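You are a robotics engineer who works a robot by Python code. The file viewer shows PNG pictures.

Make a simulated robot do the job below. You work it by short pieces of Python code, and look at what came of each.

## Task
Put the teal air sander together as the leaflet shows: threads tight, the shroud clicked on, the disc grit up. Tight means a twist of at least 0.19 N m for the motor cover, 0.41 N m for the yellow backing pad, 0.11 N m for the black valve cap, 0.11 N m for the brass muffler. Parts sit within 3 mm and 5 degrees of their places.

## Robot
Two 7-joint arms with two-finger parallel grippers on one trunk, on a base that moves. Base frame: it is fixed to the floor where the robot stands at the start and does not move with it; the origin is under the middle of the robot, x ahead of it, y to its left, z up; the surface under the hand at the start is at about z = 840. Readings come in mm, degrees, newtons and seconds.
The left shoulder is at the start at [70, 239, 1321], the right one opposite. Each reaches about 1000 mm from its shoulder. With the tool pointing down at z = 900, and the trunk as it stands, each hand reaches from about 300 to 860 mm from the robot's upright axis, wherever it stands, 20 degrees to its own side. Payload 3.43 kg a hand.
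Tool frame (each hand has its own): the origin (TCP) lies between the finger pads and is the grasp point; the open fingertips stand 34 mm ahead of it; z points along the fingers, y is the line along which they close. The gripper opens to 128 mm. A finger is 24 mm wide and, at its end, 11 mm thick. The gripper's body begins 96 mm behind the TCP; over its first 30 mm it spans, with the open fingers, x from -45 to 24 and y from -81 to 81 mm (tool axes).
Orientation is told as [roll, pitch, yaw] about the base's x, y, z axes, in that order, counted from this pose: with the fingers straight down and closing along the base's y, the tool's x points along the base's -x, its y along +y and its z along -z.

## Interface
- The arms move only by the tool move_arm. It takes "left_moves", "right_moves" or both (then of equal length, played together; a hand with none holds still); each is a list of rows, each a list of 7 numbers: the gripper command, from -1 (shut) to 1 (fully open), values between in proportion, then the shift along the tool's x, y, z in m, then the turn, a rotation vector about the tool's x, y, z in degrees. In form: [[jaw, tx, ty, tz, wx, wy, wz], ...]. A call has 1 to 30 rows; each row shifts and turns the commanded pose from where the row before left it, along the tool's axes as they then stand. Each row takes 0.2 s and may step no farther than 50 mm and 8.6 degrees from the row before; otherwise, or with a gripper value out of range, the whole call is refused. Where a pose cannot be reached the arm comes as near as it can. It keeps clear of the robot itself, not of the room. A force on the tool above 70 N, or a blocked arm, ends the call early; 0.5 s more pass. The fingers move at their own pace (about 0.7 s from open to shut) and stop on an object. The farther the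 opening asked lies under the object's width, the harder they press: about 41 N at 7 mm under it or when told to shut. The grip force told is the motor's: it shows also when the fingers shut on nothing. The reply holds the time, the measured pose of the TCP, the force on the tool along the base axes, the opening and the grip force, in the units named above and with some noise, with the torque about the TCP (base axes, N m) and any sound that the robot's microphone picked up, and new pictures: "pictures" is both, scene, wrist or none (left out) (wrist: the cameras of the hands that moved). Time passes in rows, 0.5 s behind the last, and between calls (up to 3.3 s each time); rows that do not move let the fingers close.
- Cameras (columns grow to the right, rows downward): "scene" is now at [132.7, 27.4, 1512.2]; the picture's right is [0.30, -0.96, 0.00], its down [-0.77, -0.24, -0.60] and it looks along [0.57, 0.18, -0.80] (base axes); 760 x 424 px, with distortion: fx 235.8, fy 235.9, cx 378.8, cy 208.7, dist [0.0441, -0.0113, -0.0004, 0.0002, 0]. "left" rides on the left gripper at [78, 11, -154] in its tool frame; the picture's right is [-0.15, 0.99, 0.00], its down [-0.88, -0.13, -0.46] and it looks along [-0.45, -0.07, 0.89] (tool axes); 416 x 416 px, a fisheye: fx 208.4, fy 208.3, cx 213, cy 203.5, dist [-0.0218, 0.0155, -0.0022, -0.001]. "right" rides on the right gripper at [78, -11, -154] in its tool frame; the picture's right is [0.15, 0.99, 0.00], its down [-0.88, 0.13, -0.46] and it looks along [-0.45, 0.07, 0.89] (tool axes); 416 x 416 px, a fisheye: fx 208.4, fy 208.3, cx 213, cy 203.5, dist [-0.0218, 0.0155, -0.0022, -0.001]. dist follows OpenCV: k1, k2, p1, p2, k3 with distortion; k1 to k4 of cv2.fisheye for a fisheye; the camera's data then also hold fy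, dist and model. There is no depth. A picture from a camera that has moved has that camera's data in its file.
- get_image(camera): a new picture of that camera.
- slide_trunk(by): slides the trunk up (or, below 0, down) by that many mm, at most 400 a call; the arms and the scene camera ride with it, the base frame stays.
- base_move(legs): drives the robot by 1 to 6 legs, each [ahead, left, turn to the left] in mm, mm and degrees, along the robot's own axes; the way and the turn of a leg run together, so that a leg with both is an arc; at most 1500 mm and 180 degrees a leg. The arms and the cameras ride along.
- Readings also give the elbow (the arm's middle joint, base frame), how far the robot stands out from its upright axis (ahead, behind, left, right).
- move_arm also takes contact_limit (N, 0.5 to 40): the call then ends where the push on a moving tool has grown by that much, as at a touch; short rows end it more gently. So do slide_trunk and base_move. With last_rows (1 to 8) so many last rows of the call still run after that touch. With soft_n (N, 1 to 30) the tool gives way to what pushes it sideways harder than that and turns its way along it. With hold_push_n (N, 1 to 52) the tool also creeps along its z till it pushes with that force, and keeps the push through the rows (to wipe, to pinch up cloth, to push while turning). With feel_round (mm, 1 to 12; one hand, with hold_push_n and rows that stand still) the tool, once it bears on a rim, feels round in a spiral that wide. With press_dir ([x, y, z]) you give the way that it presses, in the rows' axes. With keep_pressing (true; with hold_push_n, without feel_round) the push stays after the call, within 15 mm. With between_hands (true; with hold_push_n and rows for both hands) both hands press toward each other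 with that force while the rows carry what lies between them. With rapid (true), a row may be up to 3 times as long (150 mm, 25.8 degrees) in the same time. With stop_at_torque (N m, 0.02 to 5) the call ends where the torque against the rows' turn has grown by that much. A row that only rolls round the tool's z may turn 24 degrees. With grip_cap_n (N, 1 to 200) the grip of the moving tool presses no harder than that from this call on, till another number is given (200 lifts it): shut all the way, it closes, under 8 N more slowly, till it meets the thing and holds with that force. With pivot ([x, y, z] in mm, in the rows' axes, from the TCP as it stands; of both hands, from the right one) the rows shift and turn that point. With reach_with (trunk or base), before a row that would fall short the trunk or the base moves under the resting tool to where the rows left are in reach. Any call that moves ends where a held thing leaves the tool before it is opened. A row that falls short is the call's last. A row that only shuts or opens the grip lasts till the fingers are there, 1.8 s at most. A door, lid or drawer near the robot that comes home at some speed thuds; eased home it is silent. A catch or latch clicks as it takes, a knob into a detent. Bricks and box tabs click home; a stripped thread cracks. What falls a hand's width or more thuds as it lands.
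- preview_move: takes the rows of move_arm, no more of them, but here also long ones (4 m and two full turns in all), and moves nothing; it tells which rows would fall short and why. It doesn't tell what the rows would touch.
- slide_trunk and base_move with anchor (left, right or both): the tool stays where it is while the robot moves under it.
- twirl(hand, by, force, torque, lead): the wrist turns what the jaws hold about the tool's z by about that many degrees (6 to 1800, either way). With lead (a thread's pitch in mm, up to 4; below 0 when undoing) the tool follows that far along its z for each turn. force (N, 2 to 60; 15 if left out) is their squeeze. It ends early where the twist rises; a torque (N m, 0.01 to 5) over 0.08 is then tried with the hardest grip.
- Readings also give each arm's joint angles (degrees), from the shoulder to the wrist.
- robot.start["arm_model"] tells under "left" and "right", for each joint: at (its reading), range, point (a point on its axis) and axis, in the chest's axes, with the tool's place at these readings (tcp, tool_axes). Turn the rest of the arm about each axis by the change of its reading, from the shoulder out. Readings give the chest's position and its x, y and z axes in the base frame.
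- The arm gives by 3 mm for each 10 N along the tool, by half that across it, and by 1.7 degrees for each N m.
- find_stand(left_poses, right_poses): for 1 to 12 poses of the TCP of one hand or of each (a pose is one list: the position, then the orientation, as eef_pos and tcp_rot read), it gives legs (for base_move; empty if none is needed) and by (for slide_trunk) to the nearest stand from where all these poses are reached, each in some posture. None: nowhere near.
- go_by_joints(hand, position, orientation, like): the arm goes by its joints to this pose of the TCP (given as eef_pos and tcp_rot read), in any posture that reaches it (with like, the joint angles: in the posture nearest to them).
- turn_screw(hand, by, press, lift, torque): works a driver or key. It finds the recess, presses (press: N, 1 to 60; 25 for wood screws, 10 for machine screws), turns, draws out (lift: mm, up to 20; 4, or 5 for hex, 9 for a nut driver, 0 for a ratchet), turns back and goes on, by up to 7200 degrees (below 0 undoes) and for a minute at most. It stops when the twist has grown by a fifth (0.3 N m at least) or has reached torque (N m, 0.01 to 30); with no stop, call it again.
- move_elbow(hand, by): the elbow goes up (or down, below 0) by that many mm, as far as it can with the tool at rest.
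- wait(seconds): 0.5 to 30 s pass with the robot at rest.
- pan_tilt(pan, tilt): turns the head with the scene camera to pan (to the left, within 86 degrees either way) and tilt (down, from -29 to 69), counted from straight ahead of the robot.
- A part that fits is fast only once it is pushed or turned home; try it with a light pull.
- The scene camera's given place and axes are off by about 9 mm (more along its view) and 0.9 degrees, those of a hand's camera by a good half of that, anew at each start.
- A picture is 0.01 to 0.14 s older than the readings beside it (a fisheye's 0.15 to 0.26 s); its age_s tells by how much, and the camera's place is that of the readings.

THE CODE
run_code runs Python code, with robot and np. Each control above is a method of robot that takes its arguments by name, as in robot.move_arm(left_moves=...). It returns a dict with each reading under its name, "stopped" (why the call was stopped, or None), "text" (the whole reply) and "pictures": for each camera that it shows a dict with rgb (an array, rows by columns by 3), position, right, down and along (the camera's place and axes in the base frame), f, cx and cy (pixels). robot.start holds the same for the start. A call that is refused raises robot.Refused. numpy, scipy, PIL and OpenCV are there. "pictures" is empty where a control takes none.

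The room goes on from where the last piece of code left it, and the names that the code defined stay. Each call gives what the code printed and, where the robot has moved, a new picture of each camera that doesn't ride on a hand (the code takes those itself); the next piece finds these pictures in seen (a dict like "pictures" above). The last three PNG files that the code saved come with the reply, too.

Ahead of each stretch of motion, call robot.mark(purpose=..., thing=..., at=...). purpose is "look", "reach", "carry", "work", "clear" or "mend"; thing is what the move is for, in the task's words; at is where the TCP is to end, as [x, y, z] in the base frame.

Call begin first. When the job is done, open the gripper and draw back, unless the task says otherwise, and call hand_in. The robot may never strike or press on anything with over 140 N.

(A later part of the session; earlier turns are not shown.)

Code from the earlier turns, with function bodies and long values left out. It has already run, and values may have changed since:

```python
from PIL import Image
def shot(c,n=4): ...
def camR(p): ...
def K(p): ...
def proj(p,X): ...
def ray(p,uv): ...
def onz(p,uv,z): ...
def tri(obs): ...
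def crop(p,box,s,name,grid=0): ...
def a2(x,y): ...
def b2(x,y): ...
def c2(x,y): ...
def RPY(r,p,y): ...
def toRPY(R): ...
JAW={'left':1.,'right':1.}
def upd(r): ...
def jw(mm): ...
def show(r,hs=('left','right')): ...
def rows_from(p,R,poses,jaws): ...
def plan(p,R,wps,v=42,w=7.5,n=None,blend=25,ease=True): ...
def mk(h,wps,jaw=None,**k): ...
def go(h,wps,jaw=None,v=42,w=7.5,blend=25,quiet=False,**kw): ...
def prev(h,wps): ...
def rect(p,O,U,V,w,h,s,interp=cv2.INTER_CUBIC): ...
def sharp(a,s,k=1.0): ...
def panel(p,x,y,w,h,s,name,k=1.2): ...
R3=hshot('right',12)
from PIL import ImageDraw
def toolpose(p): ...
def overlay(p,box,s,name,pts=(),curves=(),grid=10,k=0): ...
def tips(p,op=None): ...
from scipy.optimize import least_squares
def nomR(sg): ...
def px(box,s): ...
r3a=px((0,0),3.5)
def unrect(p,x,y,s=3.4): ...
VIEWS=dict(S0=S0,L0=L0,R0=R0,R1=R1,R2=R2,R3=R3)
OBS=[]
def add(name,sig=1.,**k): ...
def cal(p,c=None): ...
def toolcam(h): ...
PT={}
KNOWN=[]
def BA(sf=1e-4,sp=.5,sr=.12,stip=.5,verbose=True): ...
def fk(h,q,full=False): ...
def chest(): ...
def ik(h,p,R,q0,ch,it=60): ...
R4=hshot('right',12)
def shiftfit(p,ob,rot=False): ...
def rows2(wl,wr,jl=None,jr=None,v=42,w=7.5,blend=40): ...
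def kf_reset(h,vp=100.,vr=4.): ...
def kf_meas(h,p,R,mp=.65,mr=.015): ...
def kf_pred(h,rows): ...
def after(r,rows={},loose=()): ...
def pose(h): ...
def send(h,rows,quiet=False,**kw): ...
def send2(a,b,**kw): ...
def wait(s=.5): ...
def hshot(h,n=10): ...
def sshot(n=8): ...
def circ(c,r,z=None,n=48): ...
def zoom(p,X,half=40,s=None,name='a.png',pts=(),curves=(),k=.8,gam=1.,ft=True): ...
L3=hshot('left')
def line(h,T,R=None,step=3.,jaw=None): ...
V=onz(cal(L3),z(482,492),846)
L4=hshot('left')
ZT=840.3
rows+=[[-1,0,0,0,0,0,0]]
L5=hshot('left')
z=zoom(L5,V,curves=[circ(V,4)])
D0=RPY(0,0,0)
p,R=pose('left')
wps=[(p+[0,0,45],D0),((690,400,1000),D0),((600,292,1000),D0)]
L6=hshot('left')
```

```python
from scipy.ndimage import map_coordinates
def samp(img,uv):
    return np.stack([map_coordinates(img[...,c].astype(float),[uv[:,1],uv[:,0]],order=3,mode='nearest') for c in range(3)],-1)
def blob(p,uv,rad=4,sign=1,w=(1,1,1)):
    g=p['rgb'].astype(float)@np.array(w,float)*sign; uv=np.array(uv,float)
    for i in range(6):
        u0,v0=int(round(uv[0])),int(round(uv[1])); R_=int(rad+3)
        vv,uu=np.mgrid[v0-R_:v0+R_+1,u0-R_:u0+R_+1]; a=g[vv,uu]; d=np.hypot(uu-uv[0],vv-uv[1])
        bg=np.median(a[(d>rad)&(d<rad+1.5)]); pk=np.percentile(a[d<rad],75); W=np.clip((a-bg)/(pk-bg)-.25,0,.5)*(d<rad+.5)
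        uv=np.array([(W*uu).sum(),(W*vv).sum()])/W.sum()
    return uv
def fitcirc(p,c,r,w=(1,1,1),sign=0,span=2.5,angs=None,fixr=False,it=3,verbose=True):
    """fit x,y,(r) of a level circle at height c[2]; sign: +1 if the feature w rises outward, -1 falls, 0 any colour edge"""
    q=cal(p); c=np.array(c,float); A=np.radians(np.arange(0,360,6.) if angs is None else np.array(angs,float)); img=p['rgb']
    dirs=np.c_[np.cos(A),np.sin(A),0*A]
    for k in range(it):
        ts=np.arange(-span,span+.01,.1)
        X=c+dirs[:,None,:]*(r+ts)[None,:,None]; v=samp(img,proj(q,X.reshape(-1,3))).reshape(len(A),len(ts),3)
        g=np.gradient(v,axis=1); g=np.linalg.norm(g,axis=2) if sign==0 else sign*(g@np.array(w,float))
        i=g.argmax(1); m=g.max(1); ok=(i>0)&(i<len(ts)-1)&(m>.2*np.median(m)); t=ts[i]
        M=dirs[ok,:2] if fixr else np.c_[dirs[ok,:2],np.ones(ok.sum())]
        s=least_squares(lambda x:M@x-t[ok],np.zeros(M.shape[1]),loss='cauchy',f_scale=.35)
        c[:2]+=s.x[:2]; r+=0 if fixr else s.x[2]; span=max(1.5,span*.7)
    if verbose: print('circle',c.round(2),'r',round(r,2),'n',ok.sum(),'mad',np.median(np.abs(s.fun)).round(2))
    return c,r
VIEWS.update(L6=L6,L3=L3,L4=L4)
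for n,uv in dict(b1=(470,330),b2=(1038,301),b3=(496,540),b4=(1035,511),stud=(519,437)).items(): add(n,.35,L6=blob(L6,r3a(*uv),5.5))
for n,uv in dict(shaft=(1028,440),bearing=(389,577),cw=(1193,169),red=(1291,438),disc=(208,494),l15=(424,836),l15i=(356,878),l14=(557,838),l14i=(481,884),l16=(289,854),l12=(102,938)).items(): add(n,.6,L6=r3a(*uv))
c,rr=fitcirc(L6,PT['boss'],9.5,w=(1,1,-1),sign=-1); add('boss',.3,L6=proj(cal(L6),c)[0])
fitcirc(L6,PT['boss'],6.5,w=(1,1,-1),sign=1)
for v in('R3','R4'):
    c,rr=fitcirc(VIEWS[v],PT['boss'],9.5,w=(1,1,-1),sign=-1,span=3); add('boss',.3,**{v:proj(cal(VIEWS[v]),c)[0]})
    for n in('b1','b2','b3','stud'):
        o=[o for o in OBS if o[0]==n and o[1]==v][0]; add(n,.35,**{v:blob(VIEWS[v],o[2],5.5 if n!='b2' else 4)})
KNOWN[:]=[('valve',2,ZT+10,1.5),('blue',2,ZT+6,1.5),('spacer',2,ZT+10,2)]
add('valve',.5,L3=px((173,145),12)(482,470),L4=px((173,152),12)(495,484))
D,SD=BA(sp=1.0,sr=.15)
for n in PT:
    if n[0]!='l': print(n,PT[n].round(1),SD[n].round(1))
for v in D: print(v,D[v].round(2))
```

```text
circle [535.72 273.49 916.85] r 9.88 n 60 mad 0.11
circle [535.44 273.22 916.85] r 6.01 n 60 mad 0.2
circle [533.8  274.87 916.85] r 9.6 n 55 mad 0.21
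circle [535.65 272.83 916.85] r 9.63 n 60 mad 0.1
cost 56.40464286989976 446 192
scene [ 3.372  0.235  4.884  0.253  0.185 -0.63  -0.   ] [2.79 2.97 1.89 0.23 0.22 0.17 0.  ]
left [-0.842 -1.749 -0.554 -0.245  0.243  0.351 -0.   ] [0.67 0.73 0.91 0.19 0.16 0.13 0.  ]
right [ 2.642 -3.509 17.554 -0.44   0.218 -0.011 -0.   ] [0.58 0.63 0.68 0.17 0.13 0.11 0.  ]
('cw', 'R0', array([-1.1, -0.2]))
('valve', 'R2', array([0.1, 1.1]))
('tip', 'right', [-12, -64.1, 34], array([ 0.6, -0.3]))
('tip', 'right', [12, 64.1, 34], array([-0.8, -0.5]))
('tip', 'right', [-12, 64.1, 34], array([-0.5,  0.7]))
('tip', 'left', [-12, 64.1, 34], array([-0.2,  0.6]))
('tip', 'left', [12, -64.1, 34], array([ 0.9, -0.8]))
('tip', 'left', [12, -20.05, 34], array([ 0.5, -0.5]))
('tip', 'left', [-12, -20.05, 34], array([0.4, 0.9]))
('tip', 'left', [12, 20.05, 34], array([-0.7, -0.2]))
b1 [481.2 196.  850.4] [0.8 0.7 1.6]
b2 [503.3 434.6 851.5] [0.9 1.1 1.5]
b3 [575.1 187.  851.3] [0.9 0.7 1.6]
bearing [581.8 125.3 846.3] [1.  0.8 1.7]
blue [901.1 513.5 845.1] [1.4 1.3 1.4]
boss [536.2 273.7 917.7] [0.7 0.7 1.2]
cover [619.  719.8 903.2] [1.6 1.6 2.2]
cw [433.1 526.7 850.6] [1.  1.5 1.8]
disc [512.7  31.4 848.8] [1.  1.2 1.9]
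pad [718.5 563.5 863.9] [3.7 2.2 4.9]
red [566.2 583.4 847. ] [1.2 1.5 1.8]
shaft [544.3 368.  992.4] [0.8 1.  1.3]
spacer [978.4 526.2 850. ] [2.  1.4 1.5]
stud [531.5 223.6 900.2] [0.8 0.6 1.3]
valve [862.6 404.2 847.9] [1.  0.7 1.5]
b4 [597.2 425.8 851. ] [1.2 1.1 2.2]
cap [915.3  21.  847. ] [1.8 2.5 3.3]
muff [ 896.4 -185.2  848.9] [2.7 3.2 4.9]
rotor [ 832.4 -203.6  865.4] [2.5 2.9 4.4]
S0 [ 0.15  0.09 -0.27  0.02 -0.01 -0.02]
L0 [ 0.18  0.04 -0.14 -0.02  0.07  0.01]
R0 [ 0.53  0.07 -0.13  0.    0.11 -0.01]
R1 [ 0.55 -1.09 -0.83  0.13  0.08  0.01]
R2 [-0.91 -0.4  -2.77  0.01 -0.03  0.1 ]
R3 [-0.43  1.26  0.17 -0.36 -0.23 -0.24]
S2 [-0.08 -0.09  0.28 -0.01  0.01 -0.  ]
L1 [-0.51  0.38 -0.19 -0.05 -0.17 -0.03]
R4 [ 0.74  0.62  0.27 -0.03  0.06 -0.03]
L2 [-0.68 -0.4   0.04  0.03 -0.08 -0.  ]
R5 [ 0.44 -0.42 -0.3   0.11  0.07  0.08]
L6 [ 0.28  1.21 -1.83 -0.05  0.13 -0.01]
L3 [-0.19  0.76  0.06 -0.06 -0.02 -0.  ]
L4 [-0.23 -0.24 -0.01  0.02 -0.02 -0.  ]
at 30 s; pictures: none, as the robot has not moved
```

```python
B=PT['boss'].copy()
r=go('left',[((B[0],B[1],984),D0)],v=30)
L7=hshot('left'); print(pose('left')[0])
c,rr=fitcirc(L7,B,9.8,w=(1,1,-1),sign=-1,angs=range(105,256,5),fixr=True)
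t,R=pose('left'); vb=t+R@[0,0,37.5]
z=zoom(L7,B,half=30,curves=[circ(c,9.8),circ(vb,5.8)])
print(c-vb)
def resid(p,names,rad=5.5):
    q=cal(p)
    for n in names:
        u=proj(q,PT[n])[0]; b=blob(p,u,rad); print(n,(b-u).round(2),(onz(q,b,PT[n][2])-PT[n]).round(2))
resid(L7,['b1','b2','b3','stud'])
crop(L7,(0,0,416,300),3,'b.png',20)
```

```text
t 31.8 stopped None
  left [535.9, 272.1, 984.0] [0.2, 0.0, -0.1] F [0.5, -1.1, 0.5] T [-0.01, 0.01, 0.01] open 10.5 grip 17.4 J [70.7, 11.8, -89.5, 127.1, 72.5, -98.7, 113.7]
  > left joints allow a turn about the tool's z of: [290.0, -60.0]
  est [536.1 273.1 984. ] [ 0.1 -0.  -0. ]
[536.11064258 273.47314896 983.86825201]
circle [535.6  274.94 917.66] r 9.8 n 29 mad 0.13
[ -0.5089751    1.4169293  -28.70473153]
b1 [ 1.37 -0.2 ] [0.15 2.04 0.  ]
b2 [ 0.49 -0.4 ] [-0.59  0.88  0.  ]
b3 [ 1.25 -1.08] [-1.45  2.44  0.  ]
stud [ 1.41 -0.74] [-0.63  1.94  0.  ]
at 32 s; pictures: scene, a.png, b.png
```

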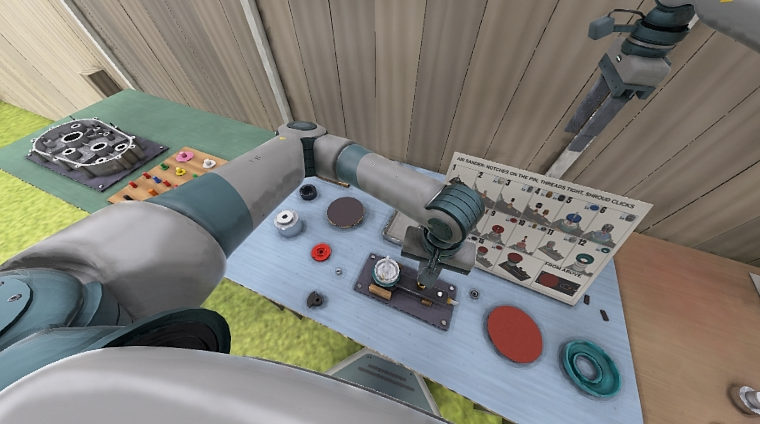

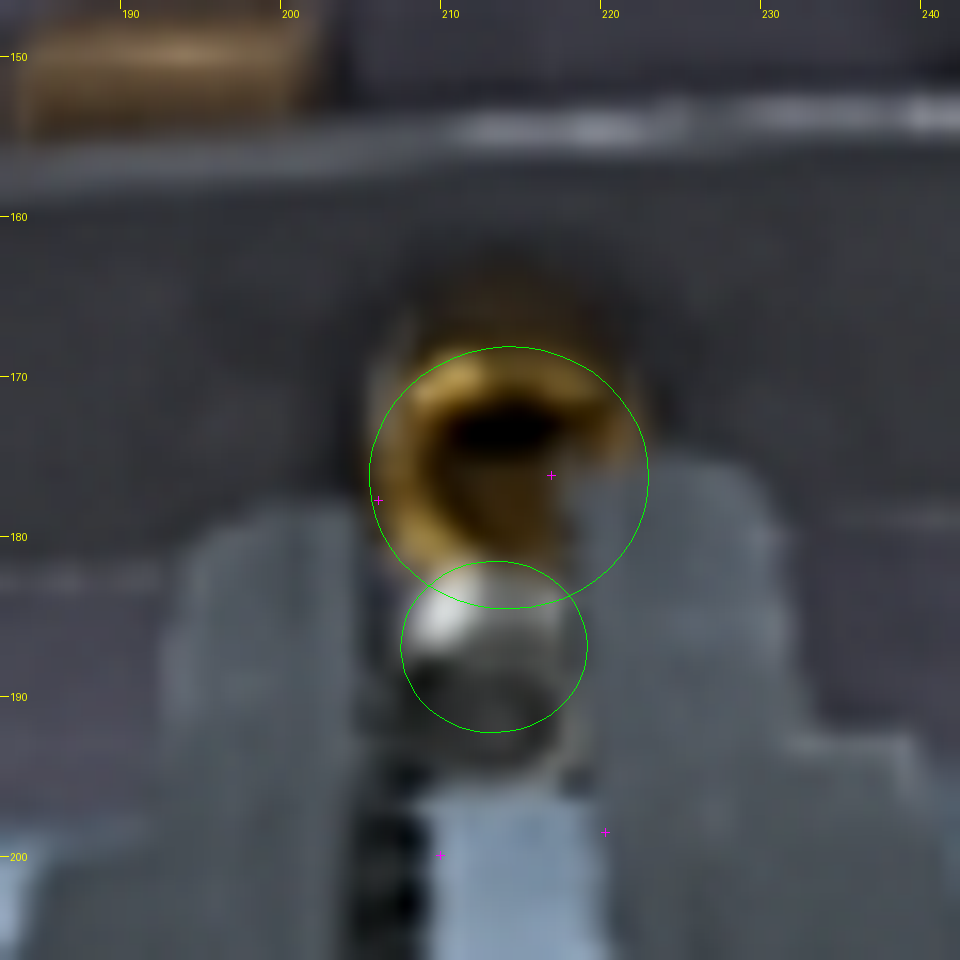

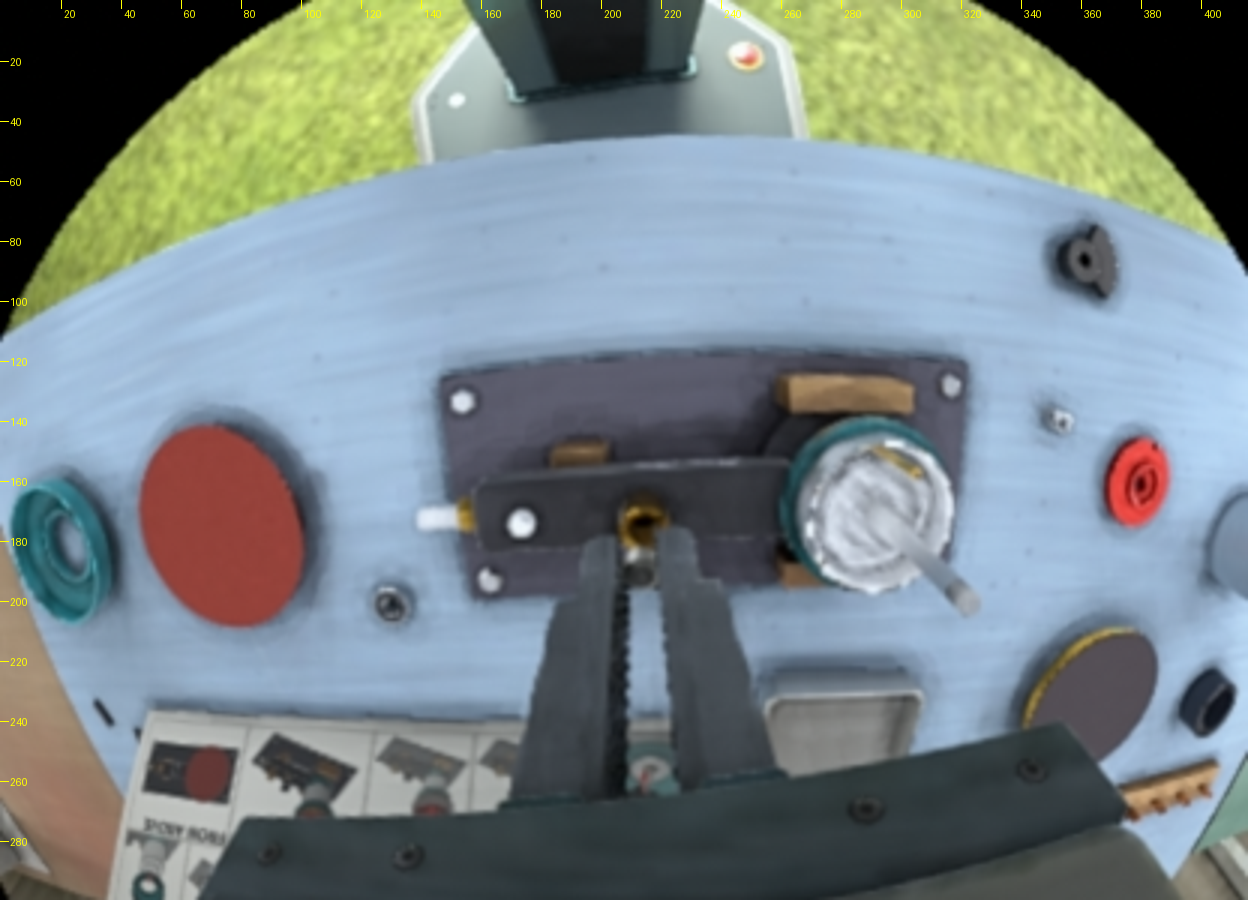

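```python
def addfix(vn,names=('b1','b2','b3','b4','stud'),rad=5.5,sig=.4):
    p=globals()[vn]; VIEWS[vn]=p; q=cal(p)
    for n in names:
        u=proj(q,PT[n])[0]; b=blob(p,u,rad)
        if np.linalg.norm(b-u)<3.5: add(n,sig,**{vn:b})
        else: print('skip',n)
addfix('L7',('b1','b2','b3','stud')); add('boss',.35,L7=proj(cal(L7),c)[0])
f3=px((0,0),3)
for n,uv in dict(shaft=(966,600),bearing=(390,603),cw=(1085,260),red=(1141,484),disc=(221,526)).items(): add(n,.6,L7=f3(*uv))
t,R=pose('left')
r=go('left',[((t[0]-.9,t[1]+1.9,959.5),D0)],v=12)
L8=hshot('left'); t,R=pose('left'); print(t)
resid(L8,['b1','b2','b3','stud'])
z=zoom(L8,B,half=25,curves=[circ(t+R@[-.4,-.5,41.5],9.8)],gam=.6)
```

```text
t 33.0 stopped None
  left [536.2, 273.7, 959.4] [0.2, 0.1, -0.1] F [0.6, -0.7, 0.1] T [-0.02, -0.02, -0.01] open 10.5 grip 17.1 J [69.3, 12.3, -92.1, 126.1, 69.6, -96.7, 112.7]
  > left joints allow a turn about the tool's z of: [290.0, -70.0]
  est [535.5 274.9 959.5] [ 0.  0. -0.]
[535.53246497 274.77712149 959.21395901]
b1 [1.69 0.21] [0.79 2.22 0.  ]
b2 [-0.93 -0.03] [-0.09 -1.55  0.  ]
b3 [ 1.76 -0.35] [-0.14  2.77  0.  ]
stud [ 2.09 -0.59] [-0.28  2.52  0.  ]
at 33 s; pictures: scene, a.png
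```

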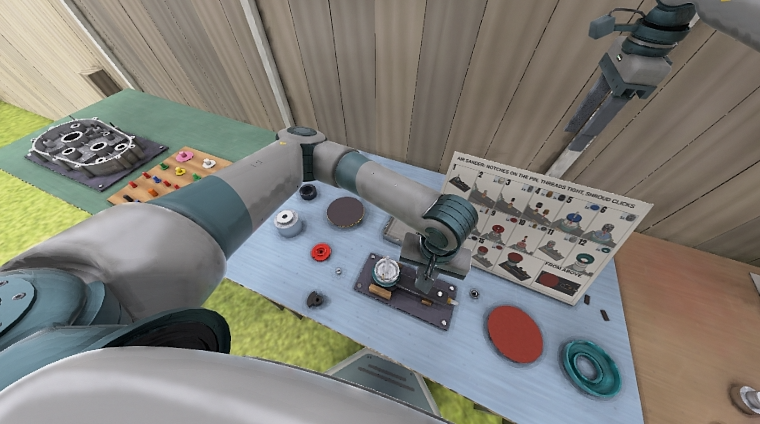

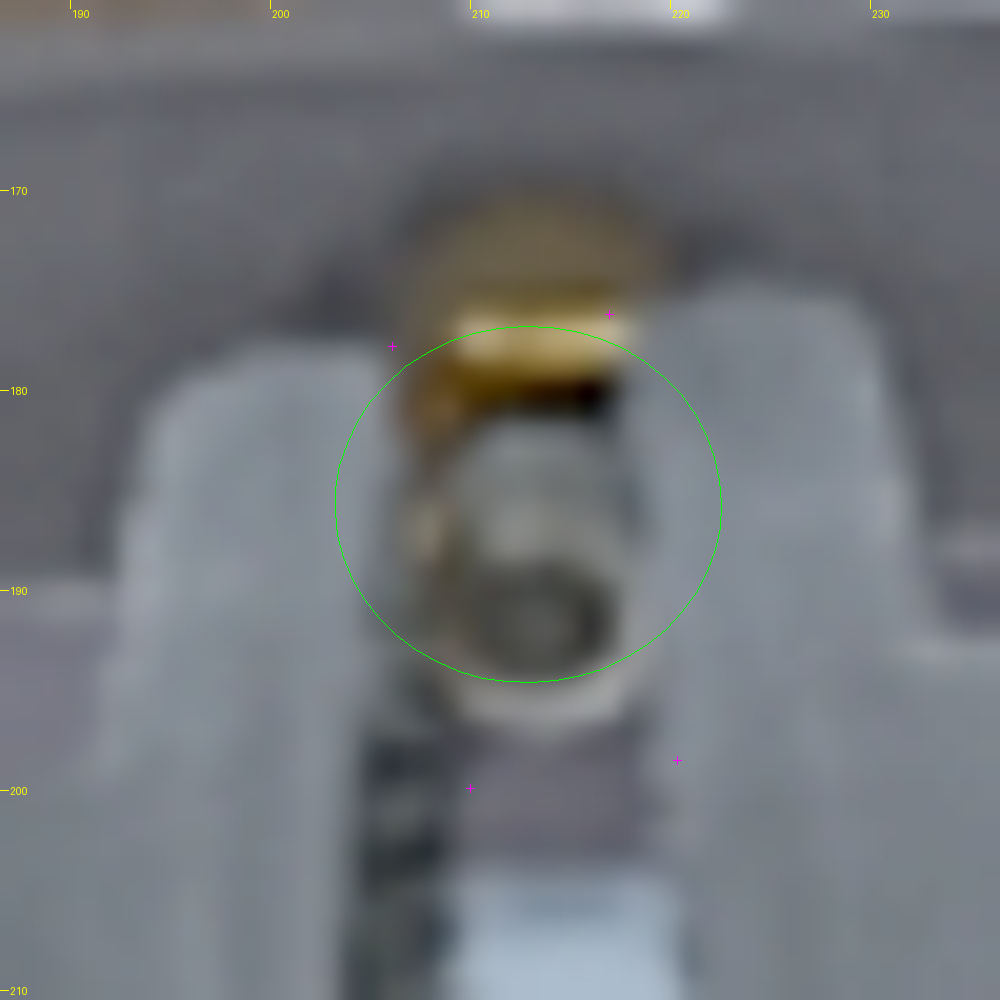

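```python
t,R=pose('left')
r=send('left',line('left',t+[0,0,-10.5],step=.9),contact_limit=2.5)
r=wait(); print(r['left_eef_pos'],r['left_ft_force'],r['left_wrist_torque'])
L9=hshot('left'); t,R=pose('left'); print(t)
z=zoom(L9,B,half=25,curves=[circ(t+R@[-.4,-.2,34],9.8)],gam=.6)
```

```text
t 35.0 stopped stopped in row 8 (left hand): the force on the tool changed by as much as was asked; the commanded pose now lies on the row's line, as far along as the tool got
  left [535.7, 274.2, 955.3] [0.2, 0.0, -0.1] F [-0.2, 0.6, -0.2] T [0.01, -0.04, -0.03] open 10.5 grip 17.2 J [68.9, 12.3, -92.5, 125.9, 69.0, -96.5, 112.6]
  > left joints allow a turn about the tool's z of: [300.0, -70.0]
  > stopped in row 8 (left hand): the force on the tool changed by as much as was asked; the commanded pose now lies on the row's line, as far along as the tool got
  est [535.7 274.2 955.3] [ 0.2  0.  -0.1]
[535.5, 274.1, 955.5] [-0.3, 0.8, -0.3] [0.03, 0.03, 0.01]
[535.40816803 273.63773271 955.18977603]
at 36 s; pictures: scene, a.png
```

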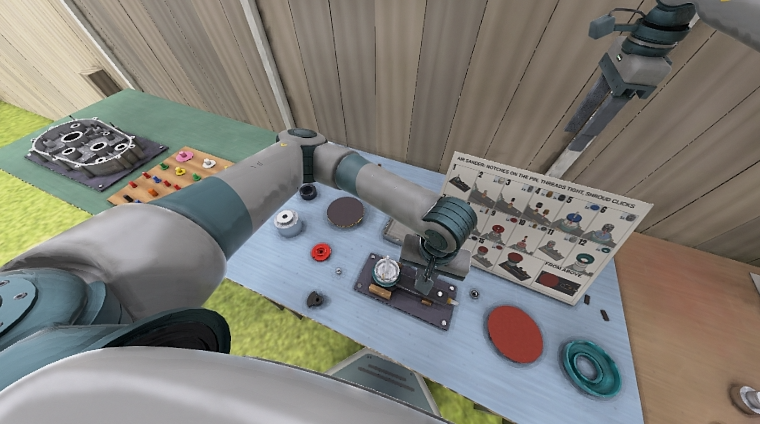

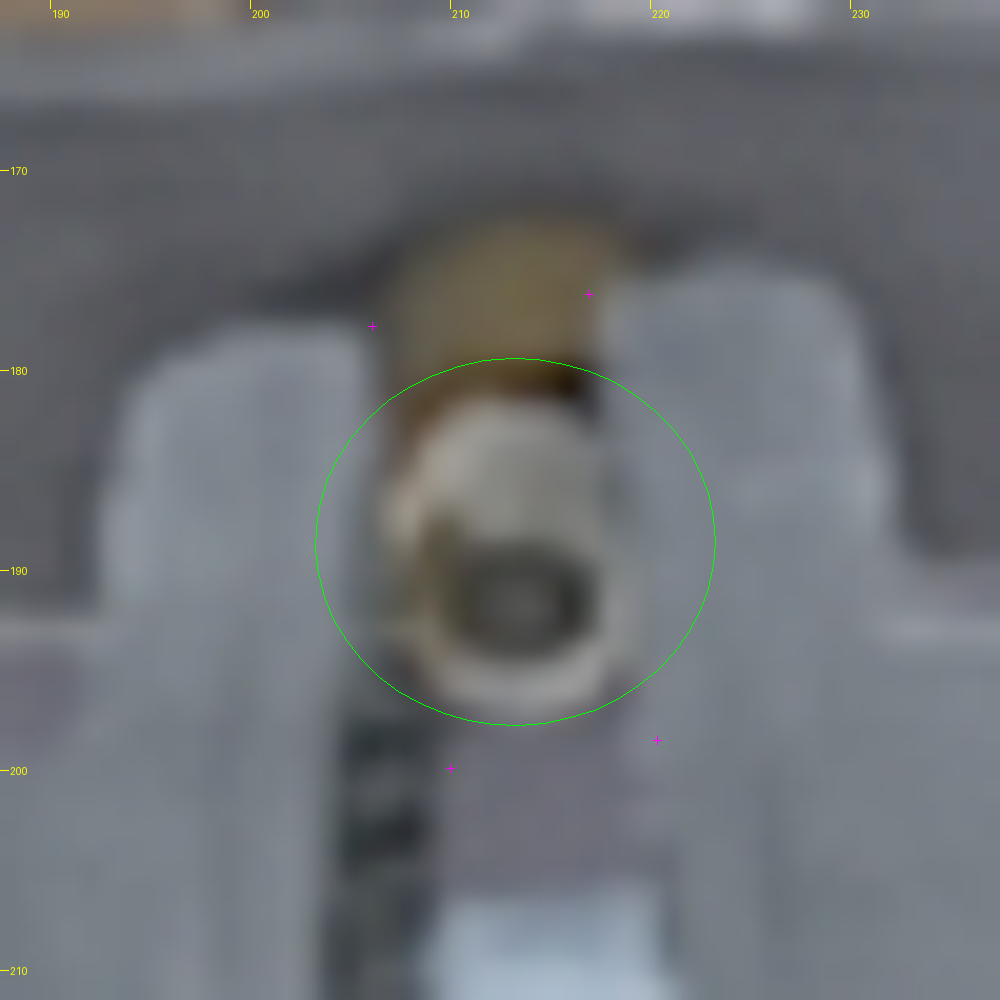

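```python
t,R=pose('left')
rows=rows_from(t,R,[(t+[-.6,.4,.6],R),(t+[-1.1,.7,.6],R)]+[(t+[-1.1,.7,.6-.8*i],R) for i in range(1,9)],[-1]*10)
r=send('left',rows,contact_limit=3)
L9=hshot('left'); t,R=pose('left'); print(t)
z=zoom(L9,B,half=25,curves=[circ(t+R@[-.4,-.2,34],9.8)],gam=.6)
```

```text
t 37.2 stopped stopped in row 6 (left hand): the force on the tool changed by as much as was asked; the commanded pose now lies on the row's line, as far along as the tool got
  left [534.3, 274.2, 955.0] [0.2, 0.0, -0.1] F [0.7, -1.4, -0.9] T [0.0, -0.06, 0.01] open 10.5 grip 17.0 J [68.9, 12.4, -92.5, 126.1, 68.9, -96.6, 112.7]
  > left joints allow a turn about the tool's z of: [300.0, -70.0]
  > stopped in row 6 (left hand): the force on the tool changed by as much as was asked; the commanded pose now lies on the row's line, as far along as the tool got
  est [534.3 274.2 955. ] [ 0.2  0.  -0.1]
[534.43764946 274.65640904 954.26344397]
at 37 s; pictures: scene, a.png
```

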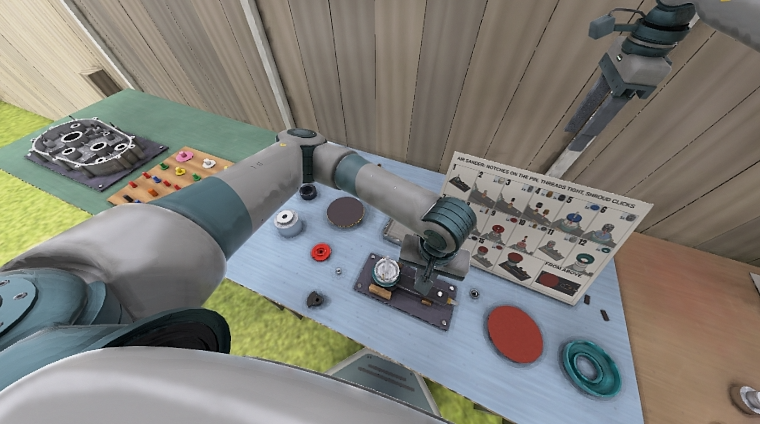

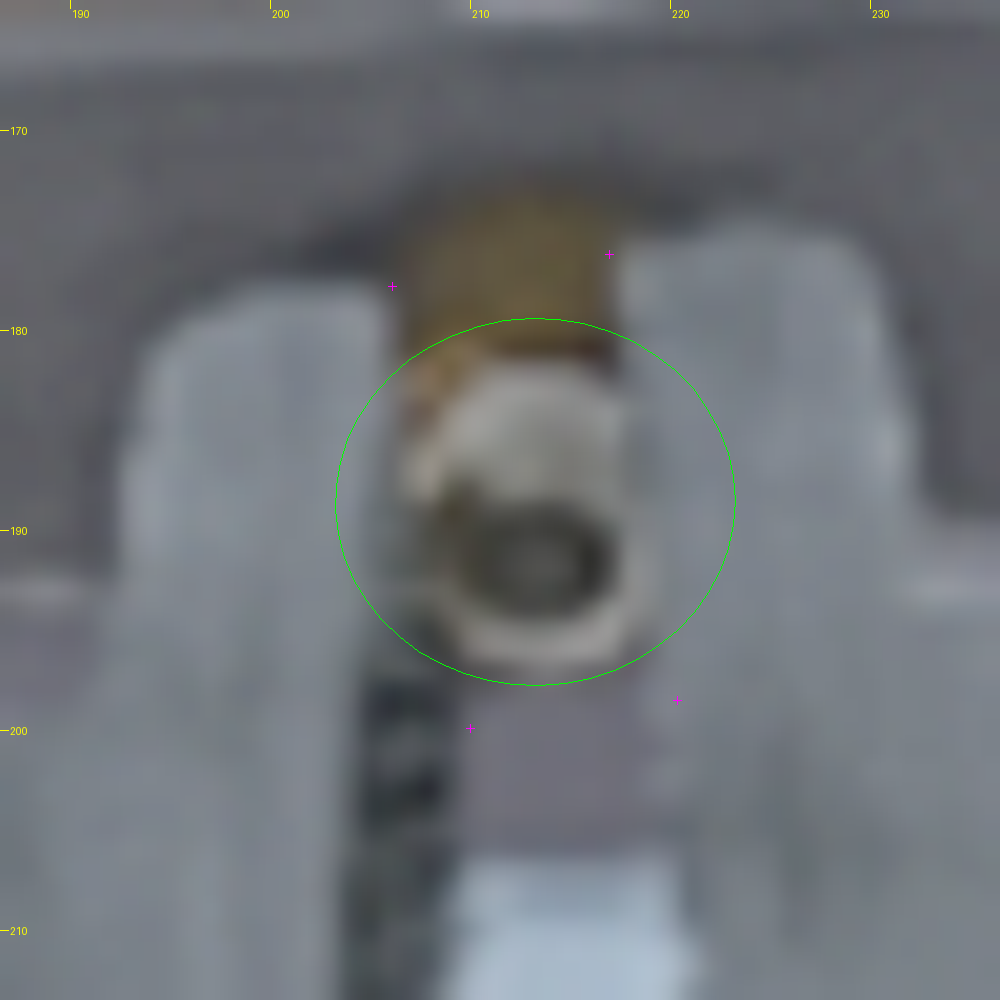

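```python
def montage(items,name,cols=3):
    w=max(i.width for i in items); h=max(i.height for i in items); rows=(len(items)+cols-1)//cols
    M=Image.new('RGB',(w*min(cols,len(items)),h*rows))
    for k,i in enumerate(items): M.paste(i,((k%cols)*w,(k//cols)*h))
    M.save(name)
def topview(p,c,half=16,s=15,k=.8,gam=1.,curves=(),z=None):
    """level rectified view about c: up = +x, left = +y"""
    q=cal(p); q['rgb']=sharp(p['rgb'],1.0,k) if k else p['rgb']; c=np.array(c,float)
    a=rect(q,c+[half,half,0],np.array([0,-1,0]),np.array([-1,0,0]),2*half,2*half,s)
    im=Image.fromarray(((a/255.)**gam*255).astype(np.uint8)); d=ImageDraw.Draw(im)
    for cv in curves:
        cv=onz(q,proj(q,cv),c[2]).reshape(-1,3)
        d.line([((c[1]+half-y)*s,(c[0]+half-x)*s) for x,y,_ in cv],fill=(0,255,0))
    m=half*s; d.line([(m-5,m),(m+5,m)],fill=(255,0,255)); d.line([(m,m-5),(m,m+5)],fill=(255,0,255))
    st=5 if half<45 else 10
    for t in range(-int(half/st)*st,int(half)+1,st):
        d.line([(m-t*s,0),(m-t*s,6)],fill=(255,255,0)); d.text((m-t*s+2,6),str(t),fill=(255,255,0)); d.line([(0,m-t*s),(6,m-t*s)],fill=(255,255,0)); d.text((8,m-t*s-5),str(t),fill=(255,255,0))
    return im
montage([topview(p,B) for p in(R3,R4,L6,L7,L8,L9)],'a.png')
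for vn in('L8','L9'):
    addfix(vn,('b1','b3','stud'),6)
    p=globals()[vn]; q=cal(p)
    for n,rad,w,sg in(('cw',3,(1,1,1),-1),('red',2.5,(1,0,0),-1)):
        u=proj(q,PT[n])[0]; b=blob(p,u,rad,sg,w); print(n,b-u); add(n,.6,**{vn:b})
D,SD=BA(sp=1.0,sr=.15)
for n in('boss','stud','shaft','b1','b2'): print(n,PT[n].round(1),SD[n].round(1))
for v in('L6','L7','L8','L9'): print(v,(camR(VIEWS[v])@D[v][:3]).round(2),D[v][3:].round(2),toolpose(VIEWS[v])[0].round(1))
crop(L9,(100,80,400,260),5,'b.png',20)
```

```text
cw [-0.75411308  0.86545996]
red [-1.02376126 -0.48301343]
cw [-0.08136504  0.94032217]
red [-0.65337724  0.09554242]
cost 74.84229944312361 504 210
scene [ 2.856  1.16   5.021  0.323  0.199 -0.61  -0.   ] [2.74 2.9  1.86 0.23 0.22 0.17 0.  ]
left [-1.302 -1.645 -1.601 -0.255  0.325  0.392 -0.   ] [0.62 0.7  0.83 0.18 0.15 0.12 0.  ]
right [ 2.752 -3.709 17.749 -0.486  0.201  0.011 -0.   ] [0.56 0.61 0.65 0.16 0.13 0.11 0.  ]
('cw', 'R0', array([-1.1, -0.1]))
('valve', 'R2', array([0. , 1.2]))
('b3', 'L8', array([-0.1, -2.1]))
('tip', 'right', [12, 64.1, 34], array([-0.8, -0.5]))
('tip', 'right', [-12, 64.1, 34], array([-0.5,  0.8]))
('tip', 'left', [12, 64.1, 34], array([-0.7, -0.3]))
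('tip', 'left', [12, -64.1, 34], array([ 1.3, -0.8]))
('tip', 'left', [12, -20.05, 34], array([ 0.8, -0.5]))
('tip', 'left', [-12, -20.05, 34], array([0.6, 0.8]))
('tip', 'left', [12, 20.05, 34], array([-0.6, -0.2]))
boss [536.4 274.1 917.3] [0.6 0.5 1.1]
stud [531.7 224.1 899.2] [0.7 0.5 1.2]
shaft [544.2 368.5 991.5] [0.8 0.9 1.3]
b1 [481.5 196.5 849.5] [0.7 0.6 1.5]
b2 [503.5 435.4 851.1] [0.8 1.  1.5]
L6 [0.52 0.68 0.94] [-0.1   0.13 -0.01] [600.9 293.4 999.7]
L7 [ 0.31 -0.29  0.95] [-0.07 -0.09 -0.01] [536.1 273.5 983.9]
L8 [-0.24 -1.02  0.7 ] [ 0.08 -0.01  0.09] [535.5 274.8 959.2]
L9 [-0.12 -0.43  0.29] [-0.   -0.03 -0.06] [534.4 274.7 954.3]
at 37 s; pictures: a.png, b.png
```

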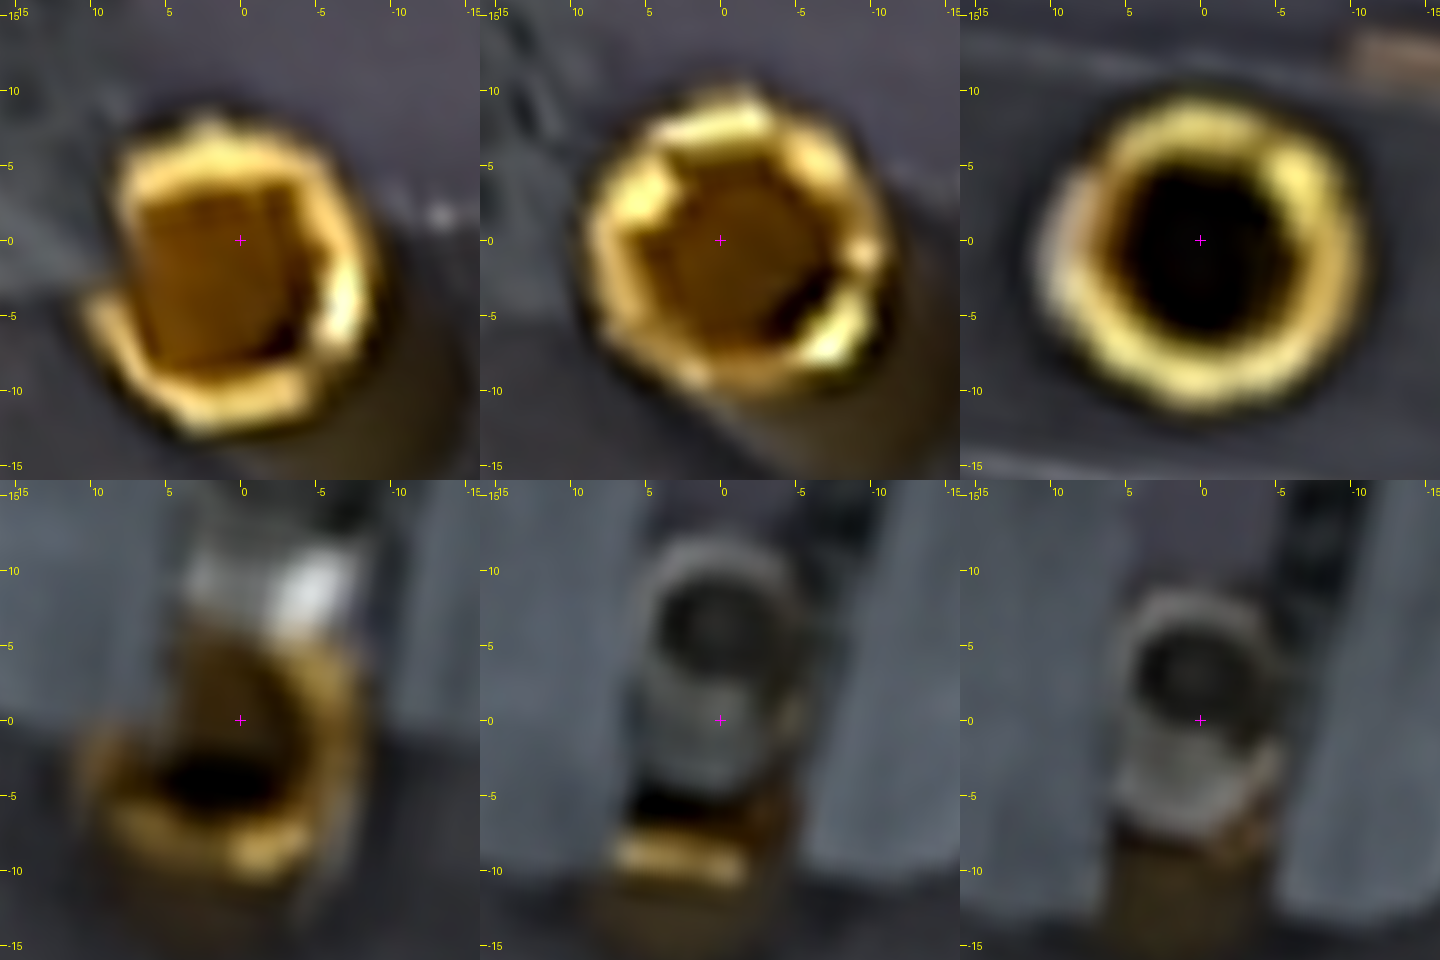

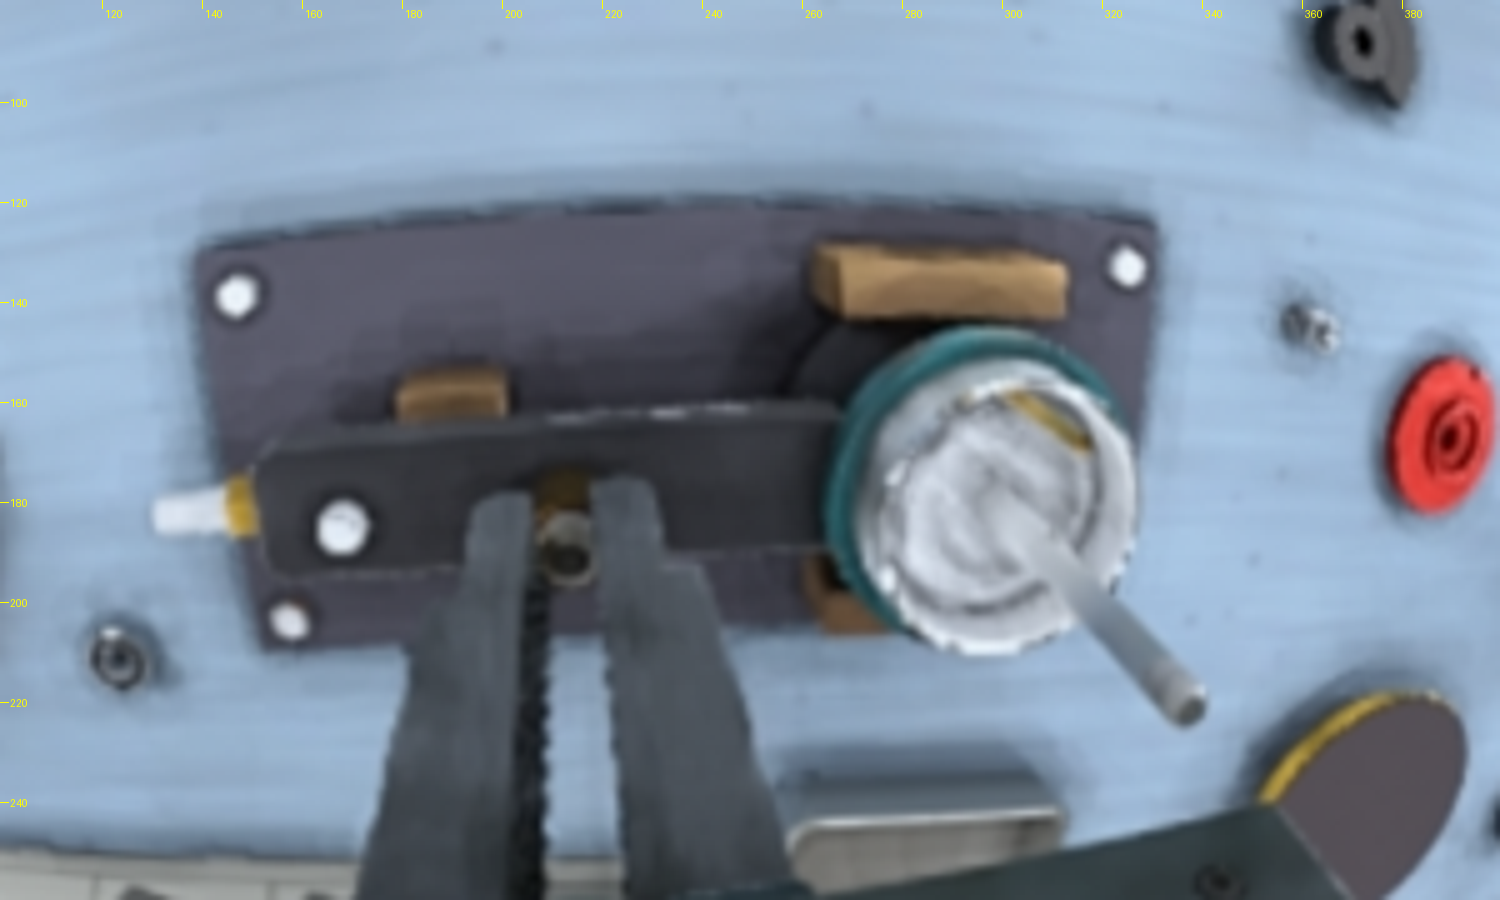

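```python
t,R=pose('left')
ps=[t+[.5,.1,-.3],t+[1.0,.2,-.6],t+[1.5,.3,-.9],t+[1.6,.3,-1.2]]+[t+[1.6,.3,-1.2-.7*i] for i in range(1,6)]
r=send('left',rows_from(t,R,[(p,R) for p in ps],[-1]*len(ps)),contact_limit=6,grip_cap_n=30)
L10=hshot('left'); t,R=pose('left'); print(t)
montage([topview(p,B) for p in(L9,L10)],'a.png')
```

```text
t 39.7 stopped stopped in row 9 (left hand): the force on the tool changed by as much as was asked; the commanded pose now lies on the row's line, as far along as the tool got
  left [535.4, 275.4, 953.7] [-0.3, -0.1, -0.1] F [-0.2, -0.3, -0.2] T [-0.02, 0.03, 0.01] open 10.8 grip 23.9 J [68.7, 12.8, -92.4, 126.2, 68.5, -96.2, 112.4]
  > left joints allow a turn about the tool's z of: [310.0, -70.0]
  > stopped in row 9 (left hand): the force on the tool changed by as much as was asked; the commanded pose now lies on the row's line, as far along as the tool got
  est [535.4 275.4 953.7] [-0.3 -0.1 -0.1]
[535.52296569 275.25019966 953.3834844 ]
at 40 s; pictures: scene, a.png
```

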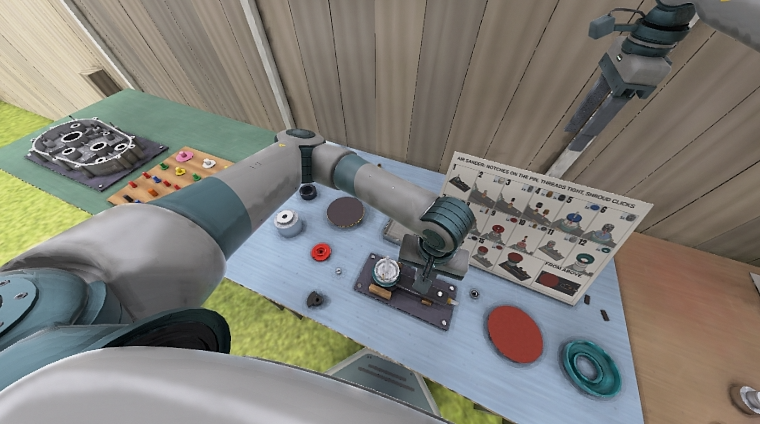

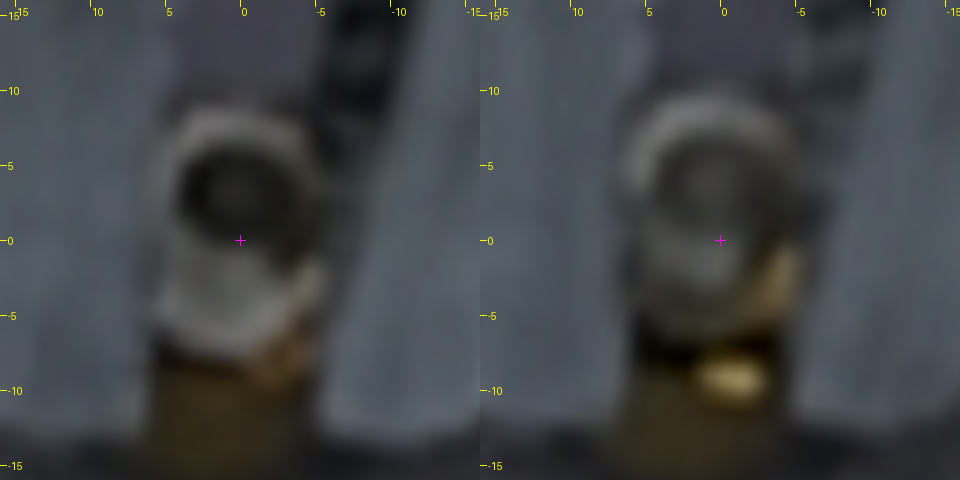

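```python
r=send('left',[[-1,0,0,0,0,0,0]]*3,hold_push_n=5,feel_round=2)
L11=hshot('left'); t,R=pose('left'); print(t)
montage([topview(p,B) for p in(L9,L10,L11)],'a.png')
z=zoom(L11,B,half=25,gam=.6,name='b.png')
```

```text
t 45.7 stopped stopped in row 3 (left hand): it sank and bears again, or is held from two sides; the commanded pose is now the measured one
  left [535.1, 272.8, 954.2] [0.5, 0.0, 0.3] F [-1.0, 3.3, 0.8] T [0.14, 0.02, 0.0] open 10.8 grip 24.4 J [68.7, 12.0, -92.3, 125.4, 69.0, -97.2, 112.8]
  > left joints allow a turn about the tool's z of: [300.0, -70.0]
  > the left tool went since the first touch: [0.3, -1.7, 0.0]
  > stopped in row 3 (left hand): it sank and bears again, or is held from two sides; the commanded pose is now the measured one
  est [535.1 272.8 954.2] [0.5 0.  0.3]
[535.71203575 273.78344979 953.33379258]
at 46 s; pictures: scene, a.png, b.png
```

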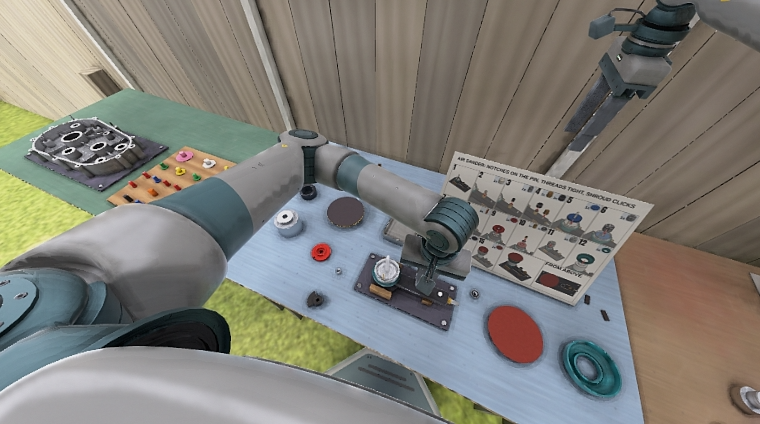

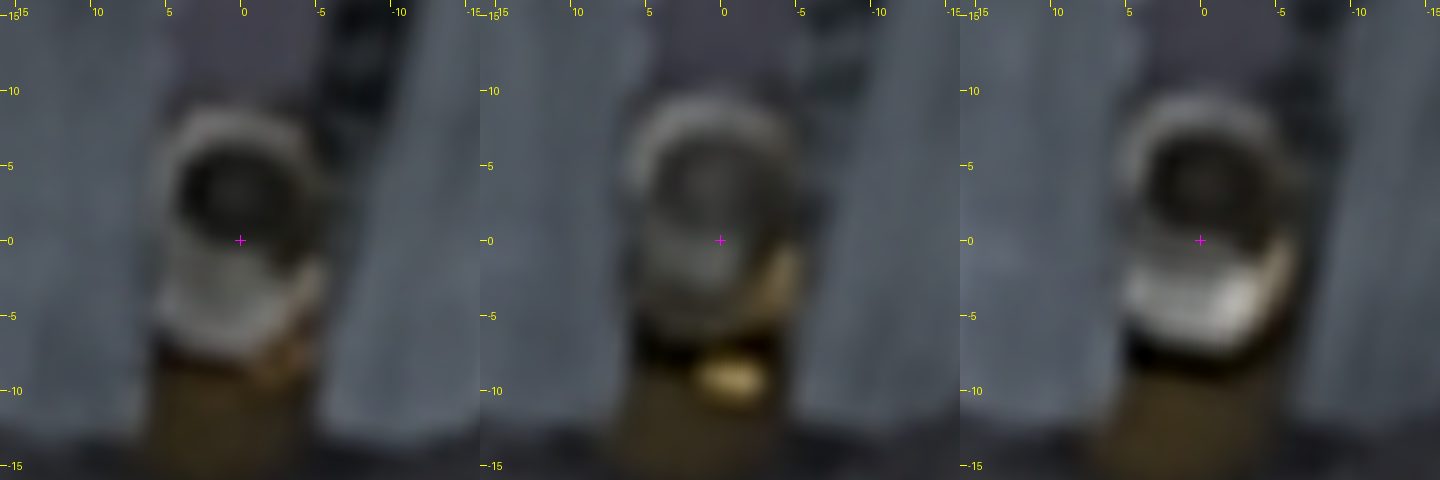

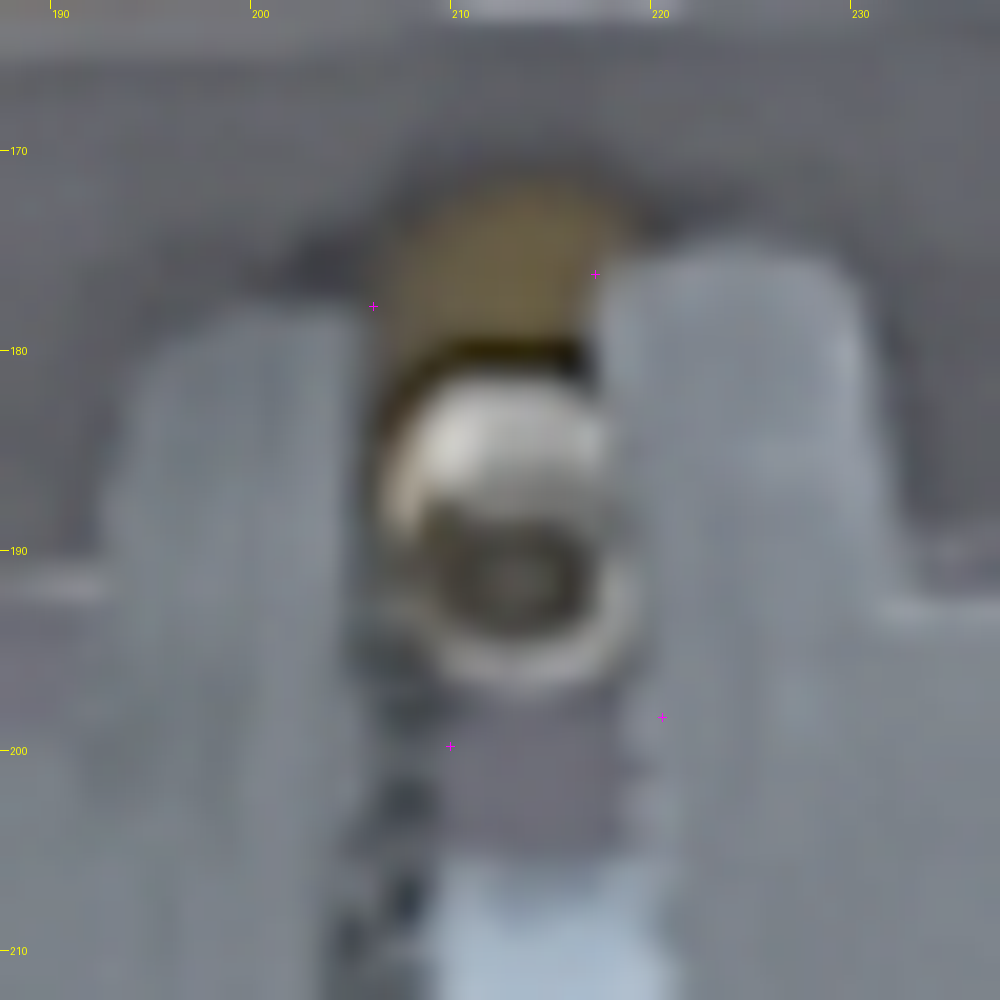

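```python
t,R=pose('left')
robot.mark(purpose='clear',thing='white valve',at=[t[0],t[1],1000])
rows=rows_from(t,R,[(t+[0,.9,0],R),(t+[0,.9,0],R)],[-1,jw(20)])+[[jw(20),0,0,0,0,0,0]]
r=send('left',rows)
L12=hshot('left')
z=zoom(L12,B,half=25,gam=.6,name='b.png')
```

```text
t 46.6 stopped None
  left [534.8, 272.9, 954.5] [0.3, -0.1, 0.3] F [0.3, 0.2, 0.2] T [-0.01, 0.0, -0.01] open 19.6 grip 0.1 J [68.6, 12.3, -92.3, 125.7, 68.7, -96.9, 112.8]
  > left joints allow a turn about the tool's z of: [300.0, -70.0]
  est [535.4 274.  953.8] [ 0.5 -0.   0.3]
at 47 s; pictures: scene, b.png
```

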